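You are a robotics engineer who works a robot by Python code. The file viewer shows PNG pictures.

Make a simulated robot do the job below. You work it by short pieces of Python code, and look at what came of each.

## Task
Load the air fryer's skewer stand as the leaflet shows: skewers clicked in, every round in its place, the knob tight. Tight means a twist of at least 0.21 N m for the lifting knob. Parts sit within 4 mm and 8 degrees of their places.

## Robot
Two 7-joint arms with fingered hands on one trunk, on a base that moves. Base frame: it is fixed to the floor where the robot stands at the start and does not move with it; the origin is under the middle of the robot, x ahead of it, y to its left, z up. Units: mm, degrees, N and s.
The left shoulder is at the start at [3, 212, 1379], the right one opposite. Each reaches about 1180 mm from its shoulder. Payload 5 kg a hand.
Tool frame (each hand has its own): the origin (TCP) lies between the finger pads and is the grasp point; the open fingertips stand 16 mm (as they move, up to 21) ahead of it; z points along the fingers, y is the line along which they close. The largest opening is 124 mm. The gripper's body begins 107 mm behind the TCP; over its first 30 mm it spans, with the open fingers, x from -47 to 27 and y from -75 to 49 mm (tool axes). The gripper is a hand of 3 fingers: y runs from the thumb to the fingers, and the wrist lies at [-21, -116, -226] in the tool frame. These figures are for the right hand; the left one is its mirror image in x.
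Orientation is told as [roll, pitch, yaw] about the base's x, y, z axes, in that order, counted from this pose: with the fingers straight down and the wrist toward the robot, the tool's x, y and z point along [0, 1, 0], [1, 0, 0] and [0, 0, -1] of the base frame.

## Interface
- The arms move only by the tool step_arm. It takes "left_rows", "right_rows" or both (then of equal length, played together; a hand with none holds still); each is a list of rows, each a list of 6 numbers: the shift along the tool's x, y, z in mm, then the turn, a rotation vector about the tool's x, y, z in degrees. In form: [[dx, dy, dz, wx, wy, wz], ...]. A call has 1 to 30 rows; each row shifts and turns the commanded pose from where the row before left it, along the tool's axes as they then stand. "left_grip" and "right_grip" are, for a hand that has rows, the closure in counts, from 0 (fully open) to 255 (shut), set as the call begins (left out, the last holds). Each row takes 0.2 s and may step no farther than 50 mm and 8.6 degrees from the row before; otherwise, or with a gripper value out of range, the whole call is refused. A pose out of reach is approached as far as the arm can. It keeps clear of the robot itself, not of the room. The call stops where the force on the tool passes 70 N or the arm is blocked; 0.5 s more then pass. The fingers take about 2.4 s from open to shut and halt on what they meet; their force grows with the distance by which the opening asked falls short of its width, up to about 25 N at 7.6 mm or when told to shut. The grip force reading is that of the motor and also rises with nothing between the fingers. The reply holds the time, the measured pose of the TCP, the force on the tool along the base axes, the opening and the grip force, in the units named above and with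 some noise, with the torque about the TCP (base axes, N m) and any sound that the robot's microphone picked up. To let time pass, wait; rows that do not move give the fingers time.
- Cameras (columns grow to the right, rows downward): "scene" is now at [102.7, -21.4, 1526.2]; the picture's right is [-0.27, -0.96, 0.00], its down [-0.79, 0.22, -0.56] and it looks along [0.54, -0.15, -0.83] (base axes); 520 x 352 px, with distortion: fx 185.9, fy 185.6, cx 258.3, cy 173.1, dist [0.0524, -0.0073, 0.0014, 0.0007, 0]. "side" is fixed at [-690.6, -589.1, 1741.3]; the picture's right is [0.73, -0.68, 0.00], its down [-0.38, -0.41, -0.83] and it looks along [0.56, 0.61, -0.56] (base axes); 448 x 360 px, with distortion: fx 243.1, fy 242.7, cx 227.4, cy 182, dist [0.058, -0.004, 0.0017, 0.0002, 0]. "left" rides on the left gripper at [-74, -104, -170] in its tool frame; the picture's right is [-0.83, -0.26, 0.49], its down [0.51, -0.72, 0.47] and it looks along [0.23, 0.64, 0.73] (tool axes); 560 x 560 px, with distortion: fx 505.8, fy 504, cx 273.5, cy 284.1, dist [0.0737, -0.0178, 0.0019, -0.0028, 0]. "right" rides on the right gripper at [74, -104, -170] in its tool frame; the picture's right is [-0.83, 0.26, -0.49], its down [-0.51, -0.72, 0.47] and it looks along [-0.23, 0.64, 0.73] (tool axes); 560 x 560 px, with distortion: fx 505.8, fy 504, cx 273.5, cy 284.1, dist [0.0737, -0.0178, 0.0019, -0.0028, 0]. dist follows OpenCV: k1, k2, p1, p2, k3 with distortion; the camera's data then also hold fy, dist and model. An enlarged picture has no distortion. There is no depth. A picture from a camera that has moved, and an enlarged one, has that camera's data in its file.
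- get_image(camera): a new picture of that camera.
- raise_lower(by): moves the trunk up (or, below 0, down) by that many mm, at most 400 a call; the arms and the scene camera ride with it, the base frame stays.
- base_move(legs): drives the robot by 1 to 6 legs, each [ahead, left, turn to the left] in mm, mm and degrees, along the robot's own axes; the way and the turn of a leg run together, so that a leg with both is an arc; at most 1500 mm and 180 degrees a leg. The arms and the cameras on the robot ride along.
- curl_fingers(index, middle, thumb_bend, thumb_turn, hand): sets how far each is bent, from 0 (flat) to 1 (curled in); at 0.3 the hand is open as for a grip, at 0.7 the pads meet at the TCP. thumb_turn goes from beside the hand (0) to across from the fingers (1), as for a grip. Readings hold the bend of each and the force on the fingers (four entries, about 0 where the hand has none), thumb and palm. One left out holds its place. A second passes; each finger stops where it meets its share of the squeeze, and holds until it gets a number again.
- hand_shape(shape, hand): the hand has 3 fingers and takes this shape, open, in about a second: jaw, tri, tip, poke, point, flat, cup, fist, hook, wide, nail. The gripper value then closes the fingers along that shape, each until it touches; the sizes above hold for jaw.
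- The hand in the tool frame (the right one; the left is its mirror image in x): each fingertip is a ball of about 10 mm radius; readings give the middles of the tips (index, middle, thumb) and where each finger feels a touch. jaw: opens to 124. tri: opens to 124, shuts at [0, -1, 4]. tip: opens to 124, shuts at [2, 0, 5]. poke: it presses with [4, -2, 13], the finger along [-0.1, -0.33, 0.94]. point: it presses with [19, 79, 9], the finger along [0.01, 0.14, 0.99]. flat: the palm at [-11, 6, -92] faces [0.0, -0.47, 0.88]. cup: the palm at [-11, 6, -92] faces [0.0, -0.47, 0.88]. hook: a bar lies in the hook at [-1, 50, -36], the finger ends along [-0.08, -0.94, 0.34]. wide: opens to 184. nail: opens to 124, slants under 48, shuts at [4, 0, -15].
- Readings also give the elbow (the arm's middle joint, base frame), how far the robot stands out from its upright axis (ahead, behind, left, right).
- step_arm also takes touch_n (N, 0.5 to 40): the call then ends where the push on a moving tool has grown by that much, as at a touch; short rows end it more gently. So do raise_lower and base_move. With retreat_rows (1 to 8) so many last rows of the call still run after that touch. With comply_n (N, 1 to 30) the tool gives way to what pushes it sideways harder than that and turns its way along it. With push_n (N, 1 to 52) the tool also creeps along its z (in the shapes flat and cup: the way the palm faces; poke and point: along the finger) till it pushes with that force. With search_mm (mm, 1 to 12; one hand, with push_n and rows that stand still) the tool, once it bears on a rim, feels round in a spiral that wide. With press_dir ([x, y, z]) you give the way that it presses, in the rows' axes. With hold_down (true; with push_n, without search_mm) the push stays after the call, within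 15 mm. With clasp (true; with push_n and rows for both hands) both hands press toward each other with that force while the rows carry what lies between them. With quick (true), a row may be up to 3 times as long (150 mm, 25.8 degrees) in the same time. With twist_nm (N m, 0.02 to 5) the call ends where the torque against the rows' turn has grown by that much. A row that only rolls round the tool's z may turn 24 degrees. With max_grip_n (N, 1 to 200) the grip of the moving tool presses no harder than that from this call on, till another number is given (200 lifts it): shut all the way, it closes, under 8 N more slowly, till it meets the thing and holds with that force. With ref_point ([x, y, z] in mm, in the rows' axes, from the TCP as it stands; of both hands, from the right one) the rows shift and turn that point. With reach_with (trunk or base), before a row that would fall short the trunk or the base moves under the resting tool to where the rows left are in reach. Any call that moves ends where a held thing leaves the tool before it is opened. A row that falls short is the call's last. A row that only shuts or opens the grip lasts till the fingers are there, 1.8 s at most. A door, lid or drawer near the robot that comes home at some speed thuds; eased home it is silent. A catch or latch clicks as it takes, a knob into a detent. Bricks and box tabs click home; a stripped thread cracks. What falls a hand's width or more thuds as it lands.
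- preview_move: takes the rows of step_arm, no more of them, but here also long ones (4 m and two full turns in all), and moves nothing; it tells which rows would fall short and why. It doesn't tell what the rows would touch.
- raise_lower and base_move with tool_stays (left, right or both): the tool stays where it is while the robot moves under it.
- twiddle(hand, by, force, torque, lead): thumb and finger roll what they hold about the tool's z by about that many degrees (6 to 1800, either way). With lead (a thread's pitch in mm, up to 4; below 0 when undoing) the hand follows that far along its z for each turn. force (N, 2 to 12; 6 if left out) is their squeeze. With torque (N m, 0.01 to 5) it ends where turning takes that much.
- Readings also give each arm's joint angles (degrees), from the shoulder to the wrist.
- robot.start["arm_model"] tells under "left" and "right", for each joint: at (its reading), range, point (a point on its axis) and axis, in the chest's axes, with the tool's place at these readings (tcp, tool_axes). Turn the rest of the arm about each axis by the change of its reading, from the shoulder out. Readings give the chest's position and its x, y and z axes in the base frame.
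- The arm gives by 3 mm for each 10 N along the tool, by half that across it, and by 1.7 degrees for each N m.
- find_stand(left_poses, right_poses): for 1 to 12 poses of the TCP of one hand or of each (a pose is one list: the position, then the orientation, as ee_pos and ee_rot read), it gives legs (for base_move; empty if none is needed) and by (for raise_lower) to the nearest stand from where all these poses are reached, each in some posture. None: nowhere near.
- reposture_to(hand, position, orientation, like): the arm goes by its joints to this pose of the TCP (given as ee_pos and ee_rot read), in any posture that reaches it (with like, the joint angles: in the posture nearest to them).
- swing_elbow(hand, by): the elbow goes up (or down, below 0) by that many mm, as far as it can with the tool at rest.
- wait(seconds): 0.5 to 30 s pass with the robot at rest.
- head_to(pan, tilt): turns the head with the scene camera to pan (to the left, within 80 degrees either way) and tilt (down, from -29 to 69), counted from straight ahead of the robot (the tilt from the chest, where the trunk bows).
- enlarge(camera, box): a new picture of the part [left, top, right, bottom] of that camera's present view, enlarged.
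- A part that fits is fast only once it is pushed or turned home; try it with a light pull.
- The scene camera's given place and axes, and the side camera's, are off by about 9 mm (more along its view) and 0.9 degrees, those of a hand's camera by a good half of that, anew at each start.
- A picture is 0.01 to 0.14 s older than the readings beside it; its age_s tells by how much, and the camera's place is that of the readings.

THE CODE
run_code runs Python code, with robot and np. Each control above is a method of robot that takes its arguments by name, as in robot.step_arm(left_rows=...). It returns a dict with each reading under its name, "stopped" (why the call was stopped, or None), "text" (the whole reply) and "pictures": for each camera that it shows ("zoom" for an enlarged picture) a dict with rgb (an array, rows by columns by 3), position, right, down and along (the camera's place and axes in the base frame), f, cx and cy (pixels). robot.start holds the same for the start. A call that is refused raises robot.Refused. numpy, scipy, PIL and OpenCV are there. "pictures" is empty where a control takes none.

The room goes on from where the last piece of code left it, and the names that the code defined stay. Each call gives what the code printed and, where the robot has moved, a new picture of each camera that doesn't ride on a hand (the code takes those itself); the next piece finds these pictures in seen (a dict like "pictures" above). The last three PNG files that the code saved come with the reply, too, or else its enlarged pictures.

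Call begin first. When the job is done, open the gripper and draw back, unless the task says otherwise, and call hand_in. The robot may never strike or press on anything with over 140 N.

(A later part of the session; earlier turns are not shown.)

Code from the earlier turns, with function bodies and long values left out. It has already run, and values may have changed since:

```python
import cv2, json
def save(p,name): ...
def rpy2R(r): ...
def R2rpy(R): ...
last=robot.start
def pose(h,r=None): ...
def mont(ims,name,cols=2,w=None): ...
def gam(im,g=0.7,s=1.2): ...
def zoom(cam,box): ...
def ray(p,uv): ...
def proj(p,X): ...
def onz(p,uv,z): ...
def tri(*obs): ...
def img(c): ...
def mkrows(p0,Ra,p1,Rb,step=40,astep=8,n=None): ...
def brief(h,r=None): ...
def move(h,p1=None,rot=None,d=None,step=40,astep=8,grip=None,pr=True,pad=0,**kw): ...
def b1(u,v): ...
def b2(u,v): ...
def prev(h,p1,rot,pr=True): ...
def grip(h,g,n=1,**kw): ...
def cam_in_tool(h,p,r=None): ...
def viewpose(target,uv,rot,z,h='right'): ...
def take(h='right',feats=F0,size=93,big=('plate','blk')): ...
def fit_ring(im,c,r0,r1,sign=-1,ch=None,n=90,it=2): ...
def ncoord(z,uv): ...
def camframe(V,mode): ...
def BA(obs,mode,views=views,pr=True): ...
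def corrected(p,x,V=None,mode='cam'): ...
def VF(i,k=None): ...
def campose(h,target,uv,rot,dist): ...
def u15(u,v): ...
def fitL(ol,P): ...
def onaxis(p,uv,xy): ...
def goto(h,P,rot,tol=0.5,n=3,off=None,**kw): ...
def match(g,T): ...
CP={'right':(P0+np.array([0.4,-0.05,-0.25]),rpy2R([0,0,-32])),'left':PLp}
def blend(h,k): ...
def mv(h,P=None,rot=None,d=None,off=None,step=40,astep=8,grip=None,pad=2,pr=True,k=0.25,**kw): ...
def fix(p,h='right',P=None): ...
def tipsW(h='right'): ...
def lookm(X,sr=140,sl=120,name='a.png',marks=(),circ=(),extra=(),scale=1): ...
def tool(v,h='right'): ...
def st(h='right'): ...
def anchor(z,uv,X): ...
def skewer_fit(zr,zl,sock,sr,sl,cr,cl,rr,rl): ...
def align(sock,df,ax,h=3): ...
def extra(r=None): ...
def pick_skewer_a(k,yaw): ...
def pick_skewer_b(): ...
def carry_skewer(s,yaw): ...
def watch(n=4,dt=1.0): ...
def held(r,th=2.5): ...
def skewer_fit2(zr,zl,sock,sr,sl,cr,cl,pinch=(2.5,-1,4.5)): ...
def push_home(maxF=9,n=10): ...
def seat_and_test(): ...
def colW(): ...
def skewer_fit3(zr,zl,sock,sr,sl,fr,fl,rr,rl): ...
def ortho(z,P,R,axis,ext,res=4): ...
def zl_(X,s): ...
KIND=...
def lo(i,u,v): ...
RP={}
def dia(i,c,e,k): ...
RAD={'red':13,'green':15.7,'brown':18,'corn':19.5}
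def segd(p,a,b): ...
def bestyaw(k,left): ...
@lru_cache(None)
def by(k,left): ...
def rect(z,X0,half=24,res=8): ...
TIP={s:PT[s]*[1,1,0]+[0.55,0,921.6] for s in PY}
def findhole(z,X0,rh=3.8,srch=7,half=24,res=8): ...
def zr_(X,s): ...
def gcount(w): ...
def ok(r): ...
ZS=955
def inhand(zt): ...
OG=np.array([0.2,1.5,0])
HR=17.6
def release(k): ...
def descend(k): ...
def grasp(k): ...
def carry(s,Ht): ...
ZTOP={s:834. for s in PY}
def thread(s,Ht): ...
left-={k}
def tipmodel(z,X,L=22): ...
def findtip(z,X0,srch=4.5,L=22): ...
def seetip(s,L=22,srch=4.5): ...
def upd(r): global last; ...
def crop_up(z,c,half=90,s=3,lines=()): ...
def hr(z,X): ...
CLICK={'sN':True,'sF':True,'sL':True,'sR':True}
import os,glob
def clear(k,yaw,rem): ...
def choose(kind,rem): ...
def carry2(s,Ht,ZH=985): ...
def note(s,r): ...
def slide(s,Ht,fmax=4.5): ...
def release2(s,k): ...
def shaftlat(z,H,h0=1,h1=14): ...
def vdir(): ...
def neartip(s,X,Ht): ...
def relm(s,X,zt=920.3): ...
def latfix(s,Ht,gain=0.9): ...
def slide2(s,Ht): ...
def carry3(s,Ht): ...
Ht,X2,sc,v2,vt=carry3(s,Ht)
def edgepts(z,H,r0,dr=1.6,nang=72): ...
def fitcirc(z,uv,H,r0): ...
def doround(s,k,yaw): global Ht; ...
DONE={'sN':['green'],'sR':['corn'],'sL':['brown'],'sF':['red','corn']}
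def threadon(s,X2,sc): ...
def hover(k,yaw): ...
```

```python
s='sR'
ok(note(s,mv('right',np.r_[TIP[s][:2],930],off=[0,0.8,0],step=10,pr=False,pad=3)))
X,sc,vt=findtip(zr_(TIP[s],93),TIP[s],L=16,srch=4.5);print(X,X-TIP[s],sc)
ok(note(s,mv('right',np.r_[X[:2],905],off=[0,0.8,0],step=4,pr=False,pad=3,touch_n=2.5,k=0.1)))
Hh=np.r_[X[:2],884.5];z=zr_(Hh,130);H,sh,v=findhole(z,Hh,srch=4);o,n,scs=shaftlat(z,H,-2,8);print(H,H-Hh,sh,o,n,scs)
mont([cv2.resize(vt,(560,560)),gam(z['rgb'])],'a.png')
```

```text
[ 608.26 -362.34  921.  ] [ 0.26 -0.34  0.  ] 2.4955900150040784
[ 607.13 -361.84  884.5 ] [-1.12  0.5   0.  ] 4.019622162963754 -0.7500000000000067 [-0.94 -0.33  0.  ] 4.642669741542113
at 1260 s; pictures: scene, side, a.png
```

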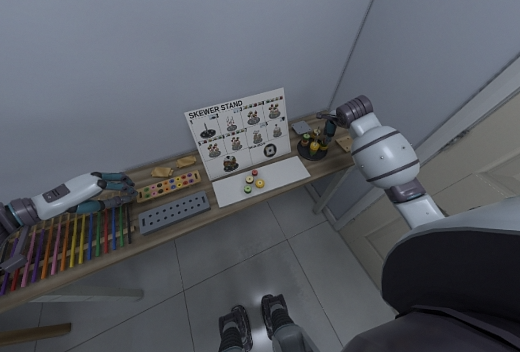

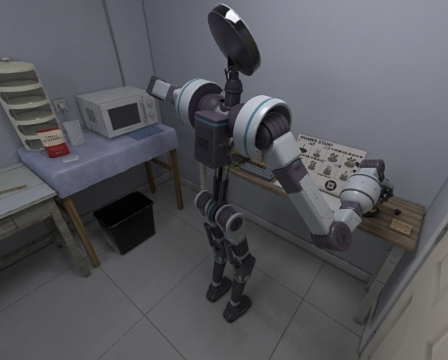

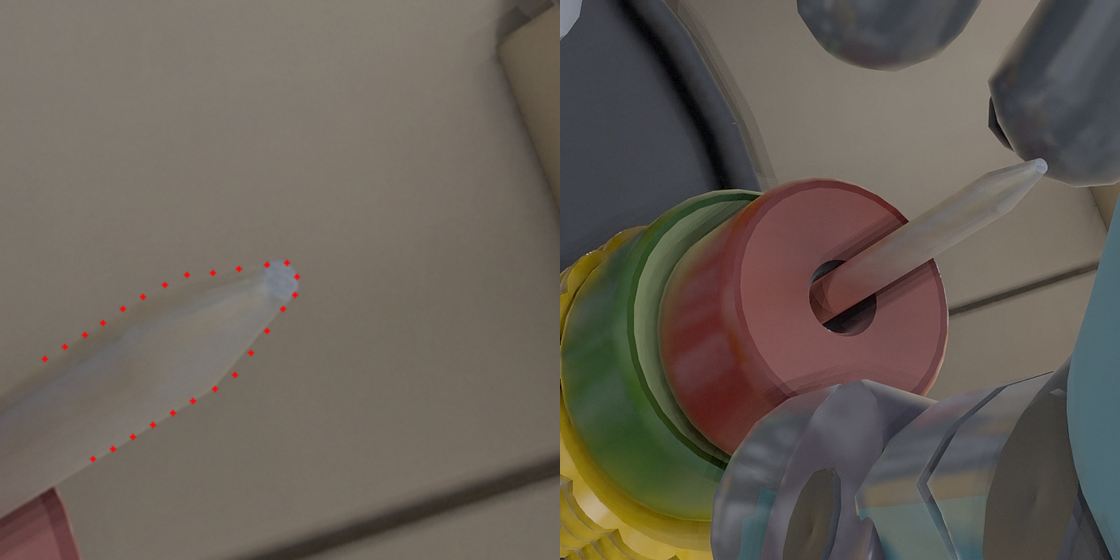

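```python
C=np.r_[0.6*X[:2]+0.4*H[:2],887.0]
ok(note(s,mv('right',C,off=[-0.5,0.9,0],step=3,pr=False,pad=2,touch_n=2.5,k=0)))
r=note(s,grip('right',gcount(14),n=6,max_grip_n=7));st();print(r.get('heard'),r.get('right_touch'),np.array(r['right_ee_pos'])-CP['right'][0])
if np.linalg.norm(np.array(r['right_ee_pos'])-CP['right'][0])<3:
    for i in range(7):
        r=note(s,mv('right',d=[0,0,-0.8],step=1.2,k=0,pr=False,pad=3));F=r['right_mean force'];print(r['right_ee_pos'],F,r['right_finger forces'],r.get('heard'))
        if r['stopped'] or F[2]>6 or CLICK[s]:break
z=zr_(np.r_[X[:2],884.5],130);mont([gam(z['rgb'])],'a.png')
```

```text
right t=1263.5 pos=[606.3, -360.7, 885.9] rot=[-0.2, 0.1, -34.1] F=[-0.1, 0.2, -0.5] T=[0.0, 0.0, -0.01] w=19.2 gf=7.2 stop=None ff [3.3, 2.3, 0.0, 0.0, 5.5, 0.0] tips [[12.3, 18.2, 5.3], [-12.9, 17.6, 3.9], [-0.2, -20.1, 3.3]] meanF [-0.1, -0.12, 0.06]
None [[8.8, 11.6, 4.5], [-9.2, 10.7, 4.3], [-0.8, -11.1, 3.1]] [-1.04  0.52 -1.1 ]
[606.3, -361.5, 887.7] [-0.02, -0.09, -0.15] [3.3, 2.3, 0.1, 0.0, 5.4, 0.0] None
[607.5, -361.0, 887.5] [0.4, -0.01, 0.82] [3.4, 2.4, 0.0, 0.0, 5.4, 0.0] None
  >> heard: snap
[607.4, -360.9, 887.3] [0.01, -0.11, 2.62] [3.6, 2.4, 0.0, 0.0, 5.7, 0.0] snap
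at 1266 s; pictures: scene, side, a.png
```

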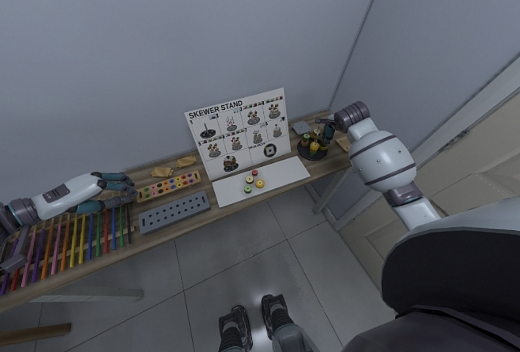

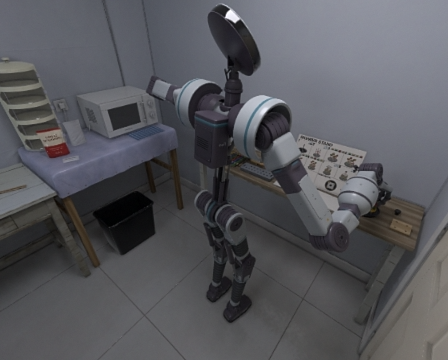

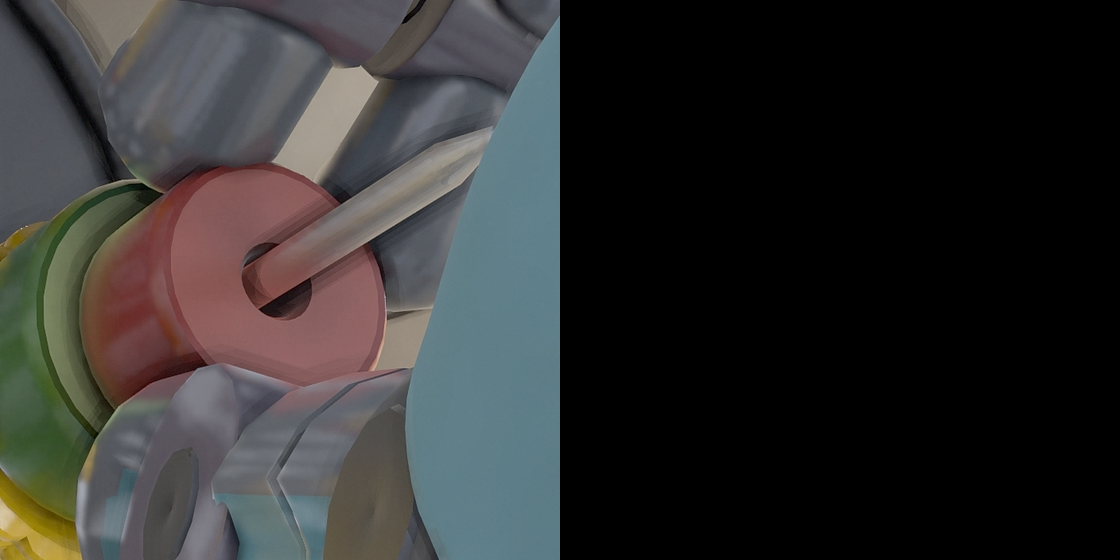

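```python
def release3(s,kind):
    w=last['right_grip_width']
    r=note(s,grip('right',gcount(w+3),n=4));print('ease',r['right_grip_width'],r['right_finger forces'],r['right_mean force'],r.get('heard'))
    r=note(s,grip('right',gcount(2*RAD[kind]+6),n=4));print('open',r['right_grip_width'],r['right_finger forces'],r['right_mean force'],r.get('heard'))
    ok(note(s,mv('right',d=[0,0,22],step=5,pr=False,pad=0,touch_n=3,k=0)))
    ok(note(s,mv('right',d=[0,0,ZS-CP['right'][0][2]],step=12,pr=False,pad=2)))
    print('clicked',CLICK)
def release2(s,k):
    release3(s,KIND[k]);left.discard(k)
release3(s,'red')
print(ZTOP,DONE)
for k in sorted(left):print(k,KIND[k],RP[k],[(y,round(clear(k,y,left),1)) for y in range(-40,61,10)])
```

```text
ease 21.7 [0.1, 0.3, 0.0, 0.0, 0.4, 0.0] [-0.27, -0.27, 1.36] None
open 31.9 [0.0, 0.0, 0.0, 0.1, 0.1, 0.0] [0.05, -0.02, -0.26] None
clicked {'sN': True, 'sF': True, 'sL': True, 'sR': True}
{'sN': np.float64(885.4580000000001), 'sF': np.float64(886.05), 'sL': np.float64(885.988), 'sR': np.float64(884.874)} {'sN': ['green', 'brown', 'corn'], 'sR': ['corn', 'green', 'red'], 'sL': ['brown', 'red', 'green'], 'sF': ['red', 'corn', 'brown']}
B3 brown [529.91  33.8  829.  ] [(-40, np.float64(-9.2)), (-30, np.float64(-12.4)), (-20, np.float64(-12.3)), (-10, np.float64(-8.9)), (0, np.float64(-3.9)), (10, np.float64(1.6)), (20, np.float64(-3.9)), (30, np.float64(-8.9)), (40, np.float64(-12.7)), (50, np.float64(-14.3)), (60, np.float64(-12.9))]
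B4 red [559.95   1.73 829.  ] [(-40, np.float64(-12.5)), (-30, np.float64(-10.0)), (-20, np.float64(-6.2)), (-10, np.float64(-1.7)), (0, np.float64(3.1)), (10, np.float64(3.4)), (20, np.float64(4.9)), (30, np.float64(7.6)), (40, np.float64(11.3)), (50, np.float64(8.8)), (60, np.float64(3.9))]
F3 green [485.55  53.89 829.  ] [(-40, np.float64(-10.3)), (-30, np.float64(-7.6)), (-20, np.float64(-7.0)), (-10, np.float64(-10.0)), (0, np.float64(-10.9)), (10, np.float64(-9.4)), (20, np.float64(-6.0)), (30, np.float64(-1.4)), (40, np.float64(3.7)), (50, np.float64(9.0)), (60, np.float64(11.7))]
F4 corn [498.48  -4.07 829.  ] [(-40, np.float64(10.2)), (-30, np.float64(6.2)), (-20, np.float64(4.0)), (-10, np.float64(3.0)), (0, np.float64(-2.8)), (10, np.float64(-8.1)), (20, np.float64(-12.2)), (30, np.float64(-13.9)), (40, np.float64(-12.3)), (50, np.float64(-8.3)), (60, np.float64(-12.1))]
at 1272 s; pictures: scene, side
```

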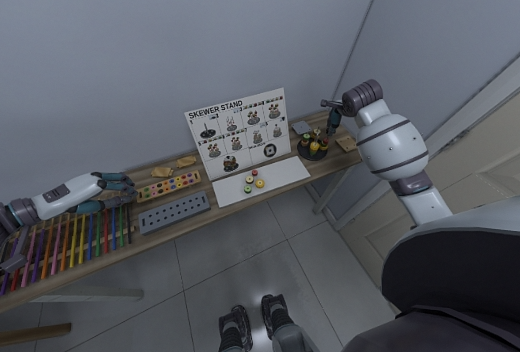

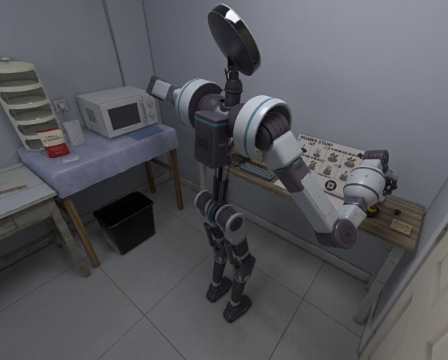

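```python
ZTOP['sR']=885.5
doround('sN','B4',40)
os.replace('a.png','b.png')
doround('sF','F3',52)
```

```text
B4 red hole [561.7   -0.27 829.  ] shift [ 1.75 -2.    0.  ] score 4.6 w 34.6
down [559.2, -1.8, 829.1] [0.23, 0.23, -0.29] [0.1, 0.1, 0.0, 0.1, 0.0, 0.1] None None
board contact at 827.9 [0.0, 0.1, 0.0, 0.0, 3.2, 0.1] [None, None, [3.7, -32.2, 16.6]]
grip 16.7 [1.7, 2.9, 0.1, 0.0, 4.3, 0.0] [[7.3, 8.2, 5.3], [-8.8, 10.0, 4.1], [-1.0, -11.9, 3.5]] None
right t=1289.2 pos=[558.6, -1.3, 865.0] rot=[-0.1, -0.3, 39.9] F=[-0.7, -0.3, -0.7] T=[-0.02, -0.02, 0.02] w=14.2 gf=2.1 stop=None ff [0.7, 1.1, 0.1, 0.0, 1.4, 0.1] tips [[12.2, 14.3, 5.2], [-12.1, 17.1, 5.1], [-0.2, -20.2, 2.4]] meanF [-0.09, 0.14, -0.22]
: [140.0, -200.0]
trunk travel left (down, up): [-565.0, -2.0]
robot x, y, heading: [0.4, 150.9, -0.1]
stands out: [625.0, 260.0, 769.0, 566.0]
chest position: [-19.4, 148.3, 1382.7]
chest axes: [[0.9943, -0.0005, -0.1063], [0.0005, 1.0, 0.0], [0.1063, -0.0001, 0.9943]]
head pan, tilt: [-15.8, 55.6]
Traceback (most recent call last):
  File "code157", line 2, in <module>
    doround('sN','B4',40)
    ~~~~~~~^^^^^^^^^^^^^^
  File "code148", line 8, in doround
    descend(k);Ht,v1,z=grasp(k)
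                       ~~~~~^^^
  File "code91", line 16, in grasp
    held(mv('right',d=[0,0,35],step=6,pr=False,pad=3),1.2)
    ~~~~^^^^^^^^^^^^^^^^^^^^^^^^^^^^^^^^^^^^^^^^^^^^^^^^^^
  File "code51", line 4, in held
    if not ok: st();print(r['text'][-300:]);raise RuntimeError('not held / stopped')
                                            ^^^^^^^^^^^^^^^^^^^^^^^^^^^^^^^^^^^^^^^^
RuntimeError: not held / stopped
at 1289 s; pictures: scene, side, 1604_zoom.png
```

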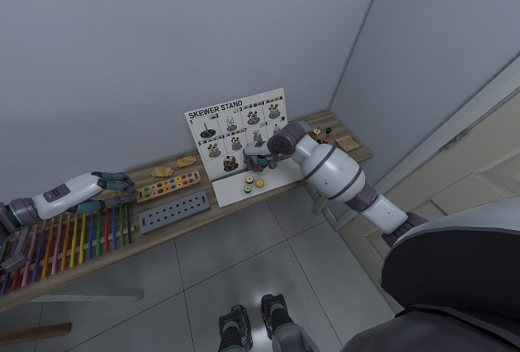

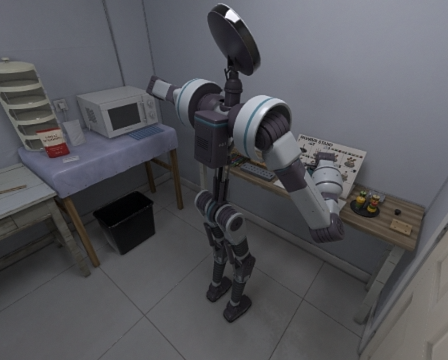

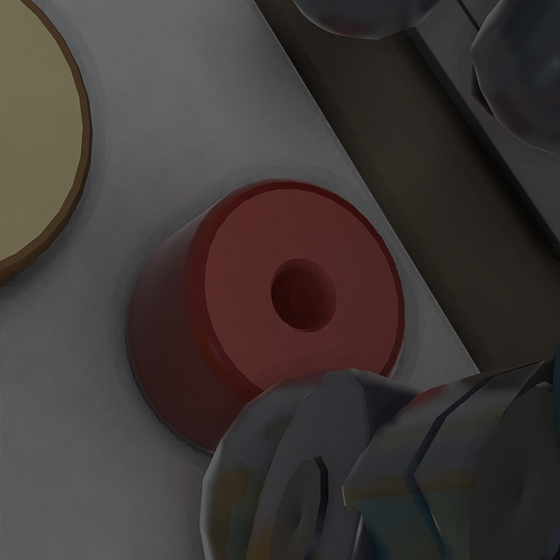

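```python
P,R=CP['right'];z=zr_(P,170);zl=zl_(P,93);print(last.get('right_touch'))
mont([gam(z['rgb']),gam(zl['rgb'])],'a.png')
```

```text
[[6.4, 7.5, 5.7], [-8.3, 9.1, 5.1], [-1.3, -13.8, 3.5]]
at 1289 s; pictures: a.png
```

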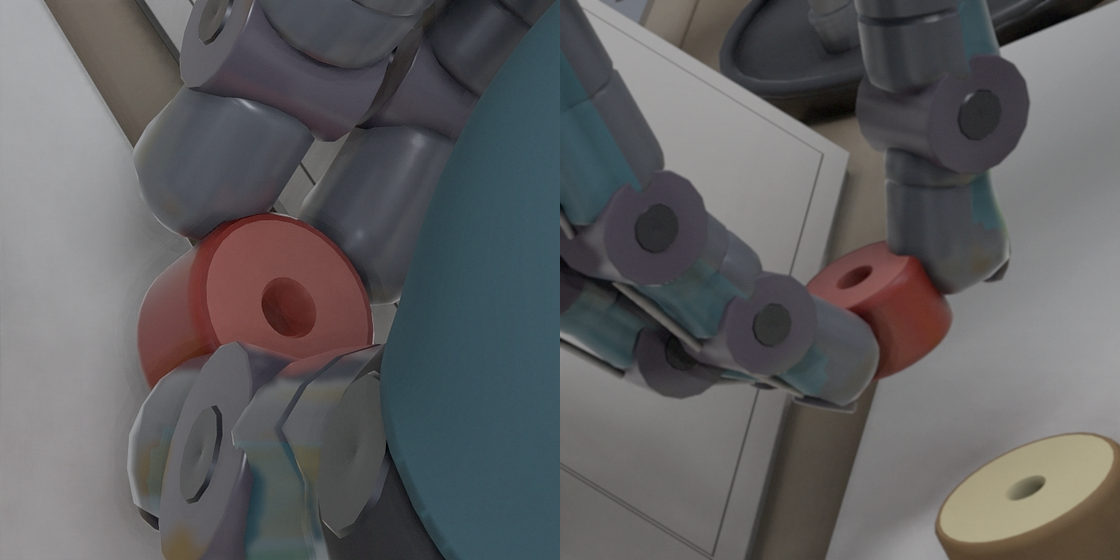

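```python
r=mv('right',d=[0,0,-34.5],step=3,touch_n=1.5,pad=3,k=0.1);st()
r=grip('right',gcount(33),n=5);st()
ok(mv('right',d=[0,0,30],step=6,pr=False,pad=2))
def grasp(k):
    r=grip('right',gcount(2*RAD[KIND[k]]-16),n=6,max_grip_n=9)
    print('grip',r['right_grip_width'],r['right_finger forces'],r.get('right_touch'),r['stopped'],'read-CP',np.array(r['right_ee_pos'])-CP['right'][0])
    held(r,1.2)
    held(mv('right',d=[0,0,35],step=6,pr=False,pad=3),1.2)
    return inhand(-0.2)
RP['B4']=RP['B4']+[-1.5,-1.5,0]
doround('sN','B4',40)
```

```text
right t=1292.4 pos=[559.4, -1.3, 829.1] rot=[-0.1, -0.3, 39.9] F=[0.4, -0.7, -0.1] T=[0.0, -0.02, 0.03] w=12.6 gf=0.7 stop=None 
right t=1292.4 pos=[559.4, -1.3, 829.1] rot=[-0.1, -0.3, 39.9] F=[0.4, -0.7, -0.1] T=[0.0, -0.02, 0.03] w=12.6 gf=0.7 stop=None ff [0.5, 1.0, 0.0, 0.1, 1.0, 0.0] tips [[12.2, 14.3, 5.2], [-12.1, 17.1, 5.1], [-0.3, -19.5, 3.6]] meanF [0.13, 0.39, -0.11]
right t=1294.6 pos=[559.3, -1.3, 829.2] rot=[-0.1, -0.3, 39.9] F=[-0.1, 0.5, -0.9] T=[0.0, 0.03, 0.01] w=29.8 gf=0.1 stop=None ff [0.0, 0.1, 0.0, 0.0, 0.0, 0.0] tips [[11.1, 25.8, 5.2], [-12.7, 26.3, 5.9], [-1.0, -27.5, 3.6]] meanF [-0.05, 0.06, 0.05]
B4 red hole [558.95  -4.9  829.  ] shift [-1.25 -3.12  0.  ] score 4.9 w 29.8
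down [557.8, -5.2, 830.0] [-0.02, -0.21, -0.06] [0.0, 0.1, 0.1, 0.0, 0.0, 0.0] None None
board contact at 828.0 [0.1, 0.0, 0.1, 0.1, 3.0, 0.0] [None, None, [5.6, -30.8, 16.5]]
grip 17.2 [3.2, 1.5, 0.0, 0.0, 4.0, 0.0] [[6.8, 11.7, 5.0], [-6.3, 12.1, 3.6], [-1.3, -9.0, 4.0]] None read-CP [-0.01 -0.37 -0.6 ]
in hand [ 0.88  1.87 -0.19] score 4.5 ff [3.1, 1.4, 0.1, 0.1, 4.0, 0.0] touch [[6.9, 11.8, 5.8], [-6.0, 11.5, 4.1], [-1.5, -10.1, 4.1]]
near tip [ 593.64 -299.52  921.  ] vs [ 0.14 -0.88  0.  ] score 4.4 reading-CP [0.27 0.39 0.08]
in hand [ 0.75  1.18 -0.19] score 5.7 ff [4.5, 2.9, 0.0, 0.0, 5.4, 0.0] touch [[6.6, 12.5, 5.5], [-7.7, 11.0, 4.0], [-0.2, -11.1, 3.1]]
threaded [-0.6, 0.12, -0.11] [4.6, 2.8, 0.0, 0.1, 5.6, 0.0] None
rel tip-hole [-0.85  0.73] along -0.7 lat -0.87 tip [ 592.92 -298.8   920.3 ] scores 3.6 5.3 reading-CP [ 1.1   0.6  -1.21]
slid [593.4, -299.4, 907.5] [0.13, 0.44, -0.32] [4.5, 2.9, 0.0, 0.0, 5.4, 0.0] None
seated at 901.6 expected 903.1 [-0.28, 0.23, 1.31] [4.6, 2.9, 0.0, 0.0, 5.5, 0.0] clicked True
  z 901.1 lat 0.3 scores 4.7 4.3 read-CP [-0.02  0.42  1.24]
ease 18.1 [0.6, 0.6, 0.0, 0.0, 0.6, 0.1] [0.14, -0.3, 0.74] None
open 33.9 [0.0, 0.0, 0.0, 0.0, 0.0, 0.0] [0.04, -0.22, -0.1] None
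clicked {'sN': True, 'sF': True, 'sL': True, 'sR': True}
at 1332 s; pictures: scene, side, a.png
```

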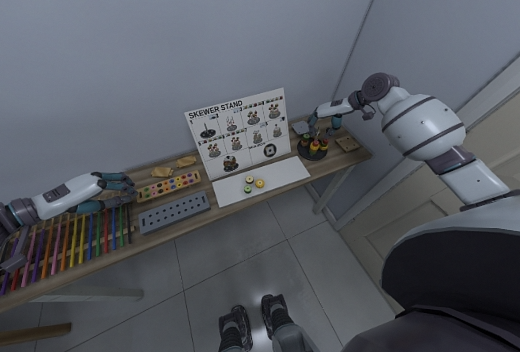

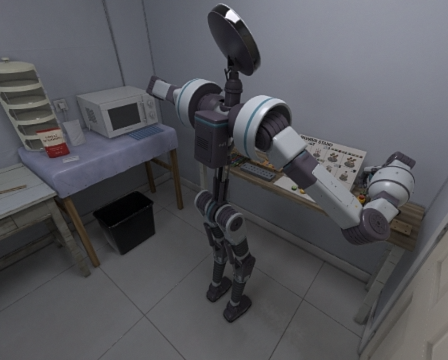

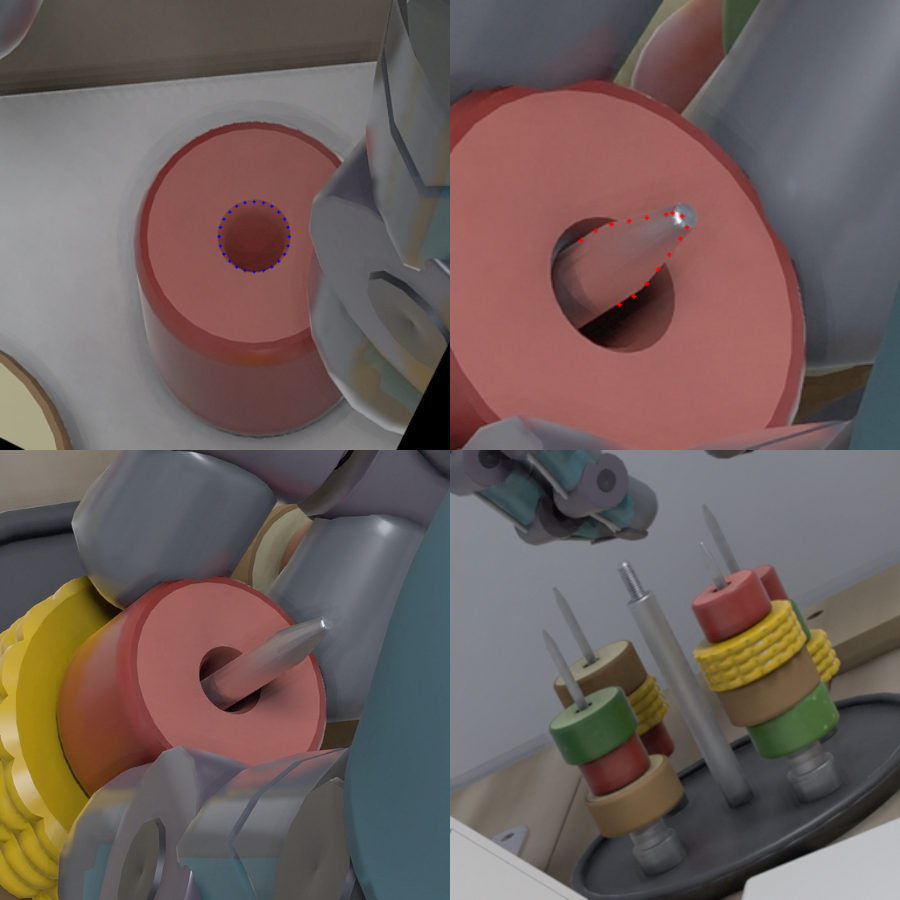

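```python
for s_ in ('sF','sL','sR'):ZTOP[s_]-=0.6
doround('sF','F3',52)
os.replace('a.png','b.png')
doround('sL','F4',-33)
```

```text
F3 green hole [487.93  52.01 829.  ] shift [ 2.38 -1.88  0.  ] score 5.3 w 38.8
down [486.5, 50.4, 830.1] [0.05, 0.24, -0.06] [0.0, 0.1, 0.1, 0.0, 0.0, 0.0] None None
board contact at 827.0 [0.1, 0.0, 0.0, 0.0, 4.0, 0.0] [None, None, [5.5, -34.3, 16.9]]
grip 22.9 [4.0, 3.3, 0.1, 0.1, 6.9, 0.0] [[9.0, 13.5, 4.7], [-9.1, 12.9, 4.8], [0.5, -14.1, 3.5]] None read-CP [-0.19  0.22 -0.11]
in hand [-0.32  0.41 -0.2 ] score 5.2 ff [3.8, 3.6, 0.0, 0.1, 7.8, 0.0] touch [[9.5, 12.1, 5.6], [-9.1, 12.8, 5.4], [-0.5, -15.4, 2.5]]
near tip [ 671.85 -346.68  921.  ] vs [-0.55  0.79  0.  ] score 3.8 reading-CP [-0.84 -0.7  -1.17]
in hand [-0.37  0.52 -0.2 ] score 5.4 ff [3.7, 3.8, 0.0, 0.0, 7.9, 0.0] touch [[9.9, 13.5, 4.8], [-10.1, 13.3, 5.5], [-0.1, -13.9, 3.2]]
  >> heard: pop
threaded [-0.09, -0.11, -0.48] [3.6, 4.3, 0.0, 0.1, 8.0, 0.0] None
rel tip-hole [-0.33 -0.32] along -0.38 lat 0.26 tip [ 672.21 -347.22  920.3 ] scores 3.4 5.1 reading-CP [ 0.89  1.07 -1.9 ]
slid [671.6, -345.6, 905.4] [0.09, 0.3, -0.3] [3.8, 4.4, 0.0, 0.1, 8.1, 0.0] None
  >> heard: snap
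seated at 902.9 expected 903.0 [0.01, -0.26, 2.18] [3.2, 5.4, 0.0, 0.0, 8.7, 0.0] clicked True
  z 902.0 lat 0.65 scores 4.5 4.2 read-CP [ 2.46  1.2  -0.85]
ease 26.1 [0.2, 0.5, 0.0, 0.1, 0.7, 0.0] [0.25, -0.19, 1.48] pop
open 38.2 [0.1, 0.0, 0.0, 0.0, 0.1, 0.0] [0.26, -0.15, -0.13] None
clicked {'sN': True, 'sF': False, 'sL': True, 'sR': True}
F4 corn hole [499.23  -5.94 829.  ] shift [ 0.75 -1.88  0.  ] score 5.1 w 45.1
down [496.0, -5.2, 829.7] [0.42, 0.02, -0.07] [0.1, 0.0, 0.0, 0.0, 0.0, 0.1] None None
board contact at 827.0 [0.8, 1.1, 0.0, 0.1, 1.2, 0.0] [[17.2, 31.9, 15.6], [-18.2, 30.6, 15.8], [5.4, -35.7, 16.2]]
  >> stopped in row 2 (right hand): the held thing left the tool; the commanded pose is now the measured one
grip 29.9 [3.4, 1.6, 0.1, 0.0, 5.0, 0.0] [[10.5, 17.2, 4.6], [-8.0, 14.6, 4.3], [1.5, -16.8, 3.0]] None read-CP [ 5.5  1.5 11.5]
  [track reset] right [2.  0.3 3.9] [-0.1  -0.53  0.  ]
in hand [ 2.25  0.49 -0.19] score 4.9 ff [3.3, 1.7, 0.0, 0.0, 5.0, 0.1] touch [[11.6, 17.0, 5.1], [-7.9, 14.4, 3.8], [2.2, -17.7, 2.7]]
near tip [ 656.86 -283.92  921.  ] vs [ 0.26 -0.02  0.  ] score 3.7 reading-CP [-0.3   0.08 -0.01]
in hand [ 2.4   0.08 -0.18] score 5.3 ff [4.0, 1.3, 0.0, 0.1, 4.9, 0.0] touch [[10.8, 16.8, 5.3], [-7.3, 14.4, 4.6], [2.4, -17.9, 3.7]]
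threaded [-0.04, -0.26, -0.32] [4.2, 1.0, 0.0, 0.0, 4.8, 0.1] None
rel tip-hole [-0.25 -0.2 ] along 0.06 lat 0.31 tip [ 656.58 -283.93  920.3 ] scores 3.9 5.0 reading-CP [0.5  0.48 0.59]
slid [656.4, -286.0, 906.4] [0.25, -0.05, -0.33] [4.2, 1.0, 0.0, 0.1, 4.8, 0.0] None
seated at 901.9 expected 903.0 [0.24, -0.1, 2.3] [5.9, 1.9, 0.1, 0.0, 7.5, 0.0] clicked True
  z 901.0 lat 0.25 scores 4.8 4.9 read-CP [-0.12  0.32 -0.2 ]
ease 31.9 [0.4, 0.1, 0.0, 0.0, 0.5, 0.0] [-0.1, -0.08, 0.76] None
open 44.8 [0.0, 0.1, 0.0, 0.0, 0.0, 0.0] [0.09, 0.12, 0.23] None
clicked {'sN': True, 'sF': False, 'sL': True, 'sR': True}
at 1421 s; pictures: scene, side, b.png, a.png
```

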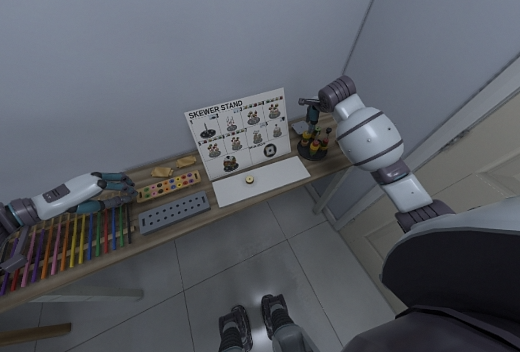

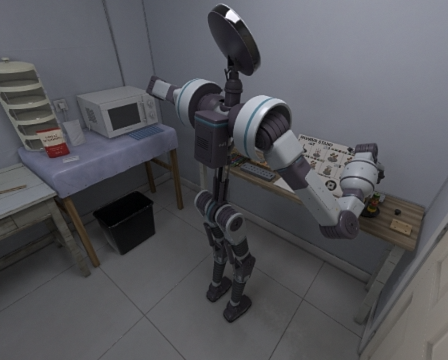

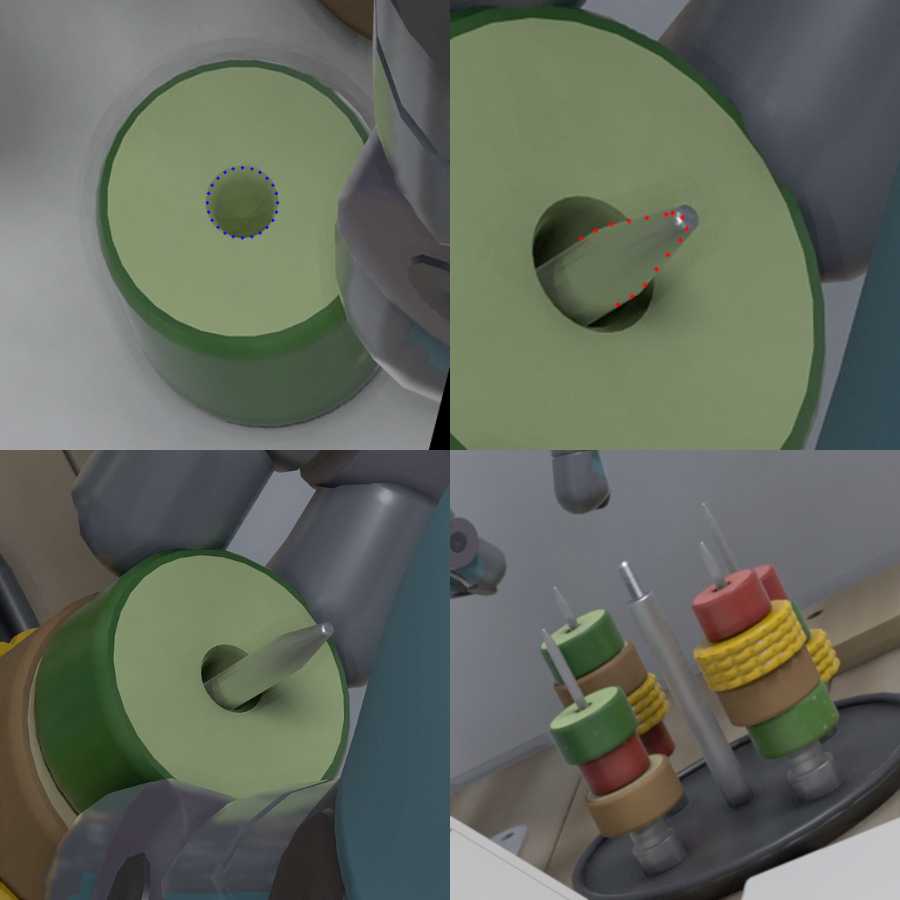

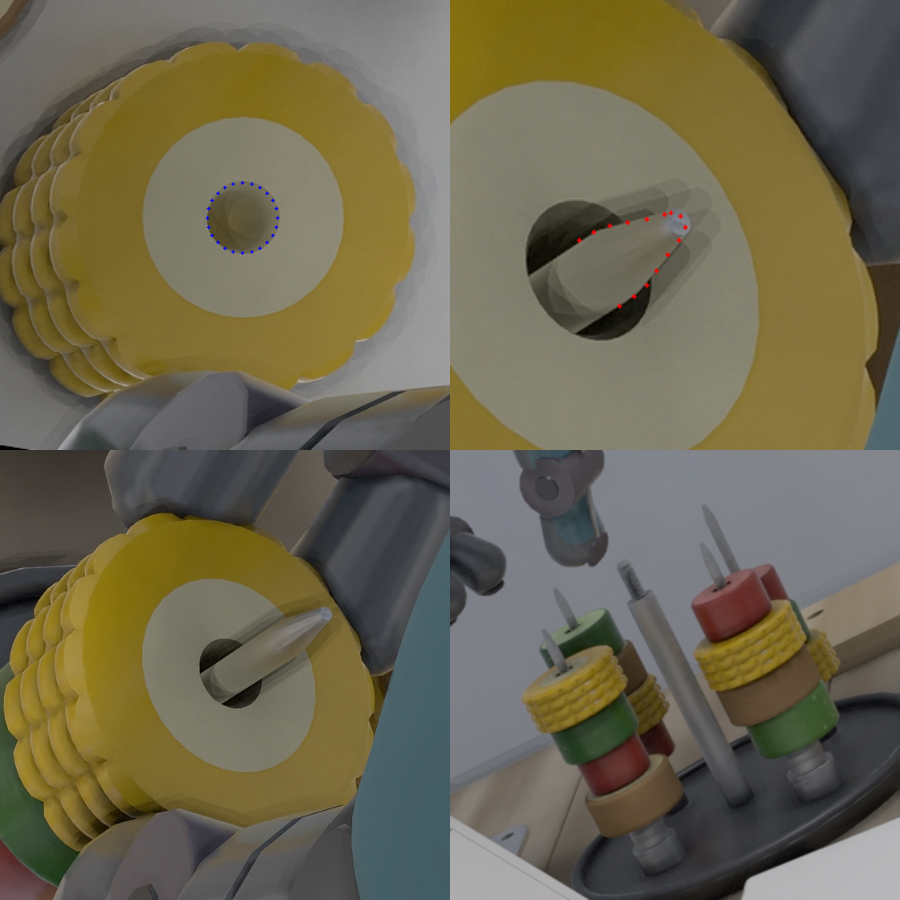

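```python
s='sF'
ok(note(s,mv('right',np.r_[TIP[s][:2],945],[0,0,25],off=[0,0.5,0],step=12,astep=6,grip=gcount(38),pr=False,pad=2)))
ok(note(s,mv('right',np.r_[TIP[s][:2],924],off=[0,0.5,0],step=6,pr=False,pad=4)))
X,sc,vt=findtip(zr_(TIP[s],93),TIP[s],L=14,srch=4.5);print(X,X-TIP[s],sc,np.array(last['right_ee_pos'])-CP['right'][0])
Hh=np.r_[TIP[s][:2],902.];z=zr_(Hh,130);H,sh,v=findhole(z,Hh,srch=4);o,n,scs=shaftlat(z,H,-2,8);print(H,H-Hh,sh,o,n,scs)
zl=zl_(Hh,93);u,v_=proj(zl,Hh);a=crop_up(zl,(int(u),int(v_)),93,3,[np.r_[TIP[s][:2],h] for h in np.arange(880,921.1,1)])
mont([cv2.resize(vt,(560,560)),gam(z['rgb']),cv2.resize(a,(560,560))],'a.png')
```

```text
[ 672.02 -347.19  921.  ] [-0.37  0.28  0.  ] 3.2284294647328995 [ 0.19  0.44 -0.75]
[ 672.52 -346.22  902.  ] [0.12 1.25 0.  ] 4.485631014413527 1.049999999999987 [-0.18 -0.98  0.  ] 4.119032426716174
at 1425 s; pictures: scene, side, a.png
```

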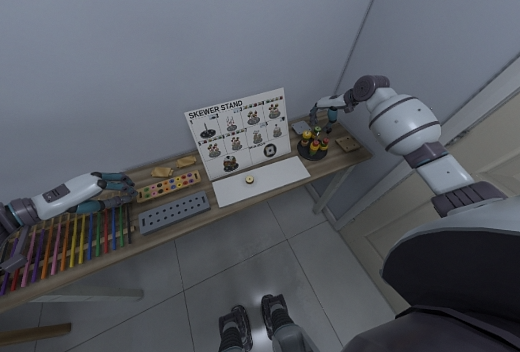

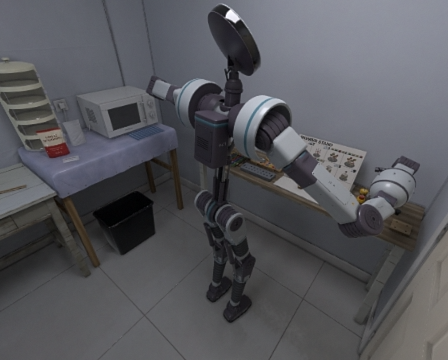

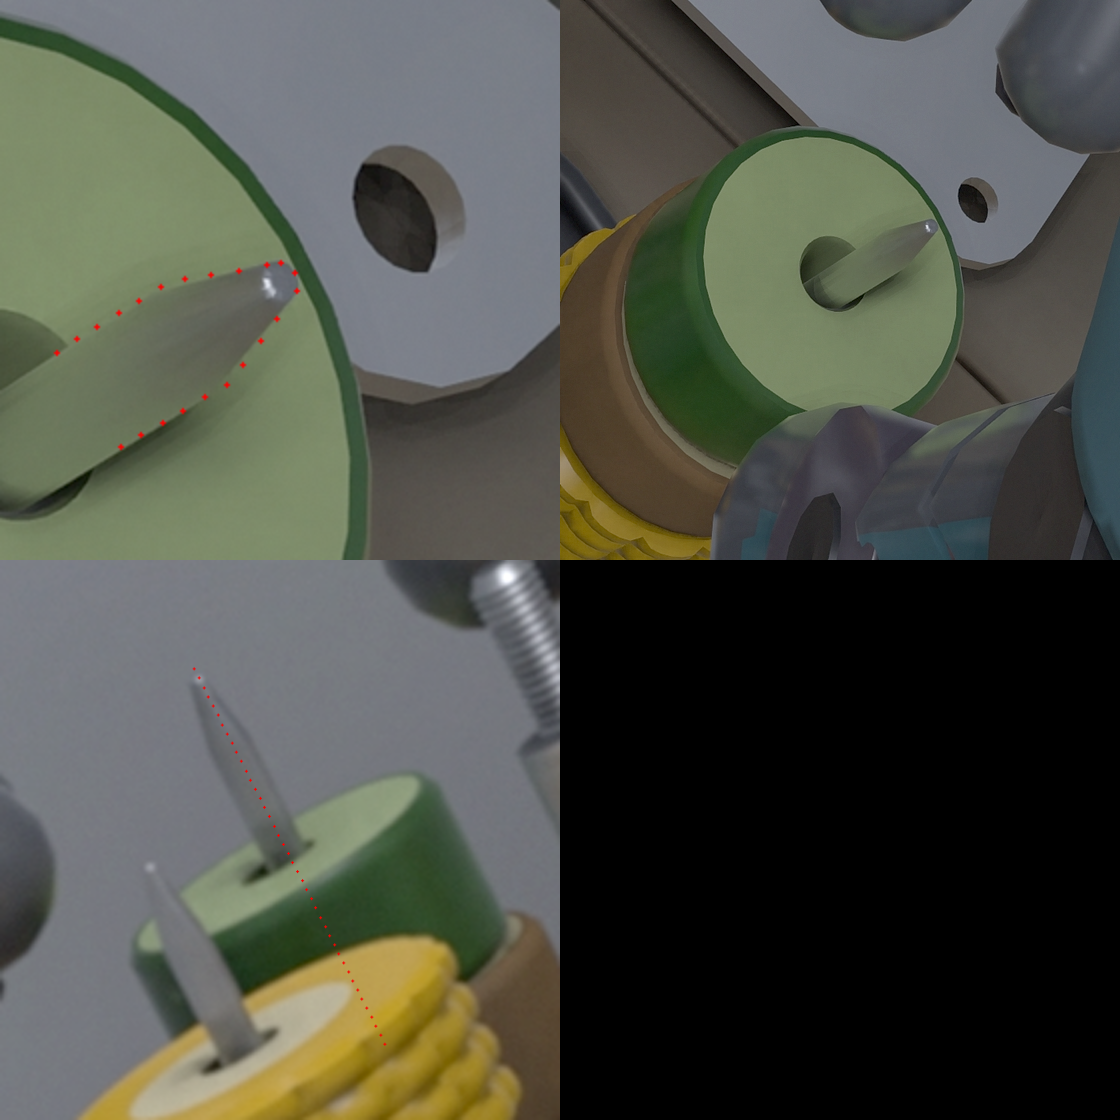

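```python
ok(note(s,mv('right',np.r_[X[:2],903.5],off=[-0.3,0.5,0],step=3,pr=False,pad=2,touch_n=2.5,k=0)))
r=note(s,grip('right',gcount(17),n=6,max_grip_n=7));st();print(r.get('heard'),r.get('right_touch'),np.array(r['right_ee_pos'])-CP['right'][0])
z=zr_(Hh,130);H,sh,v=findhole(z,Hh,srch=4);o,n,scs=shaftlat(z,H,-2,8);print(H,sh,o,n,scs)
zl=zl_(Hh,93);u,v_=proj(zl,Hh);a=crop_up(zl,(int(u),int(v_)),70,4)
mont([gam(z['rgb']),a],'a.png')
```

```text
right t=1428.9 pos=[671.8, -347.0, 902.2] rot=[0.2, 0.0, 24.9] F=[-0.8, 0.2, -0.4] T=[-0.02, 0.02, 0.03] w=25.5 gf=5.2 stop=None ff [1.9, 1.2, 0.1, 0.1, 3.2, 0.0] tips [[13.2, 20.9, 3.5], [-12.0, 21.1, 5.2], [0.2, -22.9, 2.7]] meanF [-0.1, -0.1, -0.03]
None [[6.0, 14.0, 5.4], [-5.9, 15.4, 4.7], [-1.2, -13.8, 2.8]] [ 0.36  0.13 -1.3 ]
[ 672.14 -347.1   902.  ] 4.466523490767539 0.9499999999999873 [-0.19 -0.98  0.  ] 4.091738337406472
at 1429 s; pictures: scene, side, a.png
```

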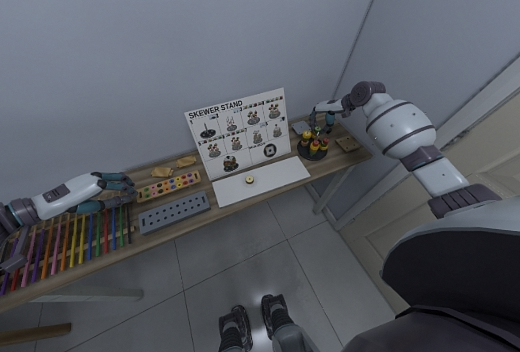

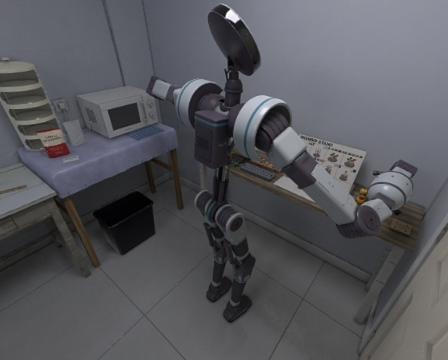

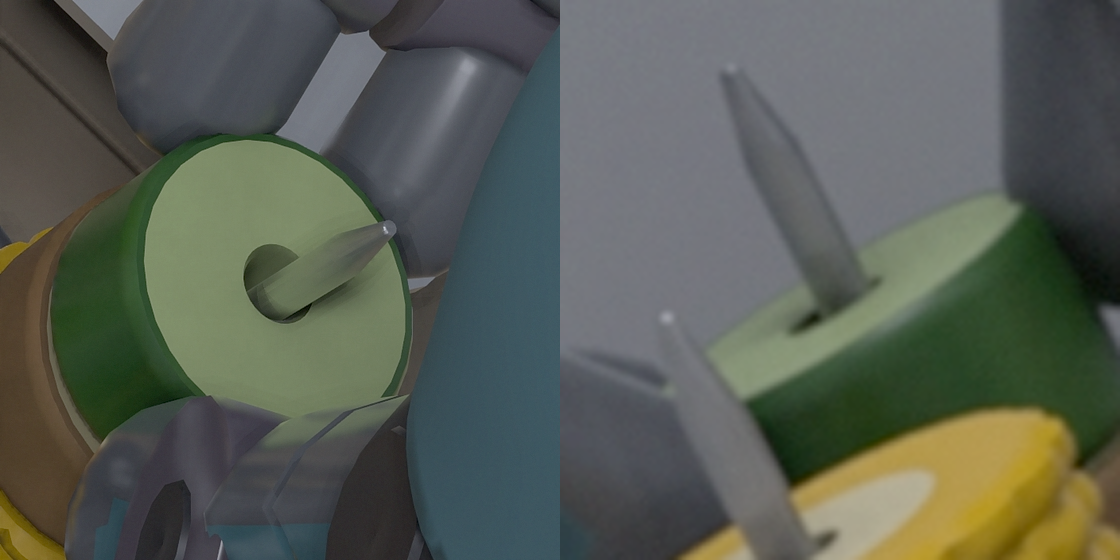

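```python
note(s,mv('right',d=[-0.5,-0.95,0.3],k=0,pr=False,pad=3))
z=zr_(Hh,130);H,sh,v=findhole(z,Hh,srch=4);o,n,scs=shaftlat(z,H,-2,8);print(H,sh,o,n,scs)
for i in range(7):
    r=note(s,mv('right',d=[0,0,-0.7],step=1.2,k=0,pr=False,pad=3));F=r['right_mean force'];print(r['right_ee_pos'],F,r['right_finger forces'],r.get('heard'))
    if r['stopped'] or F[2]>5 or CLICK[s]:break
z=zr_(Hh,130);H,sh,v=findhole(z,Hh,srch=4);o,n,scs=shaftlat(z,H,-2,8);print(H,sh,o,n,scs)
zl=zl_(Hh,93);u,v_=proj(zl,Hh);a=crop_up(zl,(int(u),int(v_)),70,4)
mont([gam(z['rgb']),a],'a.png')
```

```text
[ 672.02 -348.1   902.  ] 4.802028491819633 -0.25000000000000844 [-0.19 -0.98  0.  ] 4.126021475442171
[671.4, -347.6, 902.5] [-0.16, 0.14, -0.01] [1.9, 1.2, 0.0, 0.1, 3.2, 0.0] None
[671.4, -347.5, 902.0] [-0.08, -0.25, 1.52] [2.0, 1.7, 0.1, 0.0, 3.4, 0.0] None
  >> heard: snap
[672.3, -347.5, 901.3] [-0.19, 0.31, 2.48] [2.7, 2.3, 0.0, 0.1, 4.9, 0.0] snap
[ 671.27 -347.85  902.  ] 4.65826100885814 -0.8500000000000063 [-0.19 -0.98  0.  ] 4.074935040307469
at 1433 s; pictures: scene, side, a.png
```

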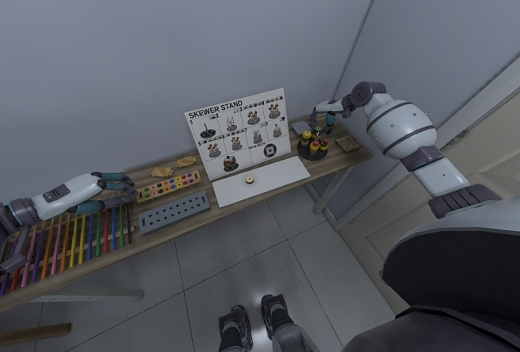

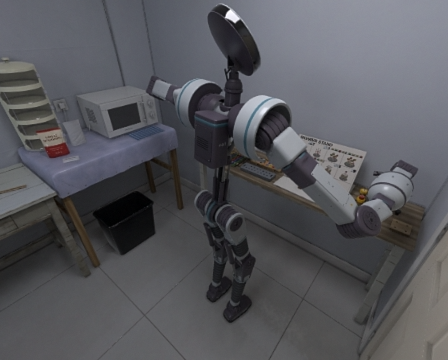

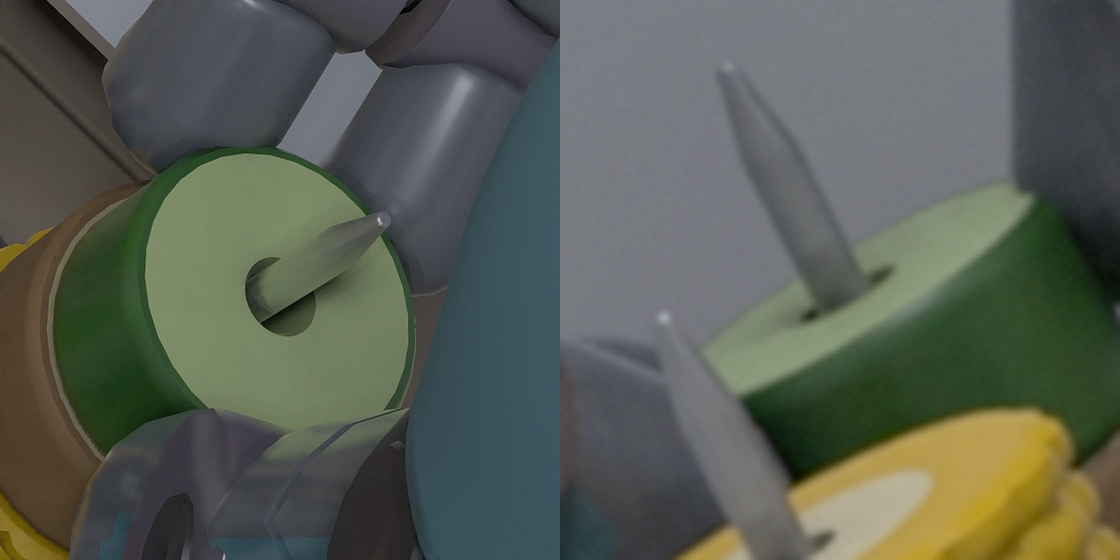

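```python
release3('sF','green')
assert CLICK['sF']
doround('sR','B3',10)
```

```text
ease 26.5 [0.6, 0.6, 0.0, 0.0, 0.6, 0.0] [0.24, -0.03, 1.48] None
open 39.4 [0.1, 0.0, 0.1, 0.0, 0.0, 0.1] [0.05, -0.09, 0.19] None
clicked {'sN': True, 'sF': True, 'sL': True, 'sR': True}
B3 brown hole [532.91  31.93 829.  ] shift [ 3.   -1.88  0.  ] score 3.2 w 43.0
down [530.5, 31.9, 830.6] [0.05, -0.04, -0.26] [0.0, 0.0, 0.0, 0.0, 0.1, 0.1] None None
board contact at 827.1 [0.0, 0.0, 0.0, 0.0, 3.8, 0.1] [None, None, [4.9, -36.3, 15.6]]
grip 28.5 [3.4, 4.3, 0.1, 0.0, 7.3, 0.1] [[7.0, 17.7, 4.7], [-9.9, 16.1, 5.0], [-2.8, -16.4, 2.9]] None read-CP [-1.27 -0.01  0.44]
in hand [ 0.36  1.59 -0.2 ] score 5.0 ff [3.4, 4.3, 0.0, 0.0, 7.4, 0.1] touch [[7.7, 18.2, 5.1], [-9.2, 15.9, 5.2], [-2.3, -16.6, 3.0]]
near tip [ 607.45 -362.11  921.  ] vs [-0.55 -0.11  0.  ] score 3.1 reading-CP [ 0.29 -0.29  0.54]
in hand [ 0.11  1.28 -0.2 ] score 5.4 ff [3.0, 4.7, 0.1, 0.0, 7.7, 0.0] touch [[7.0, 16.3, 3.9], [-9.8, 15.9, 4.1], [-2.4, -16.5, 2.9]]
threaded [-0.21, -0.13, 0.02] [3.0, 4.7, 0.0, 0.0, 7.7, 0.1] None
rel tip-hole [0.   0.36] along -0.34 lat -0.12 tip [ 607.59 -361.79  920.3 ] scores 3.7 5.1 reading-CP [ 1.56  0.23 -0.9 ]
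slid [607.0, -361.2, 904.6] [0.16, -0.36, -0.22] [3.0, 4.7, 0.1, 0.1, 7.7, 0.1] None
seated at 901.3 expected 902.5 [-0.14, -0.12, 2.01] [3.8, 5.1, 0.1, 0.0, 8.3, 0.1] clicked True
  z 900.5 lat -0.95 scores 4.2 4.8 read-CP [ 0.05 -0.2   1.  ]
ease 31.2 [0.3, 0.5, 0.1, 0.0, 0.7, 0.1] [0.36, -0.25, 1.18] None
open 41.2 [0.0, 0.1, 0.0, 0.0, 0.0, 0.0] [0.14, 0.02, 0.0] None
clicked {'sN': True, 'sF': True, 'sL': True, 'sR': True}
at 1481 s; pictures: scene, side, a.png
```

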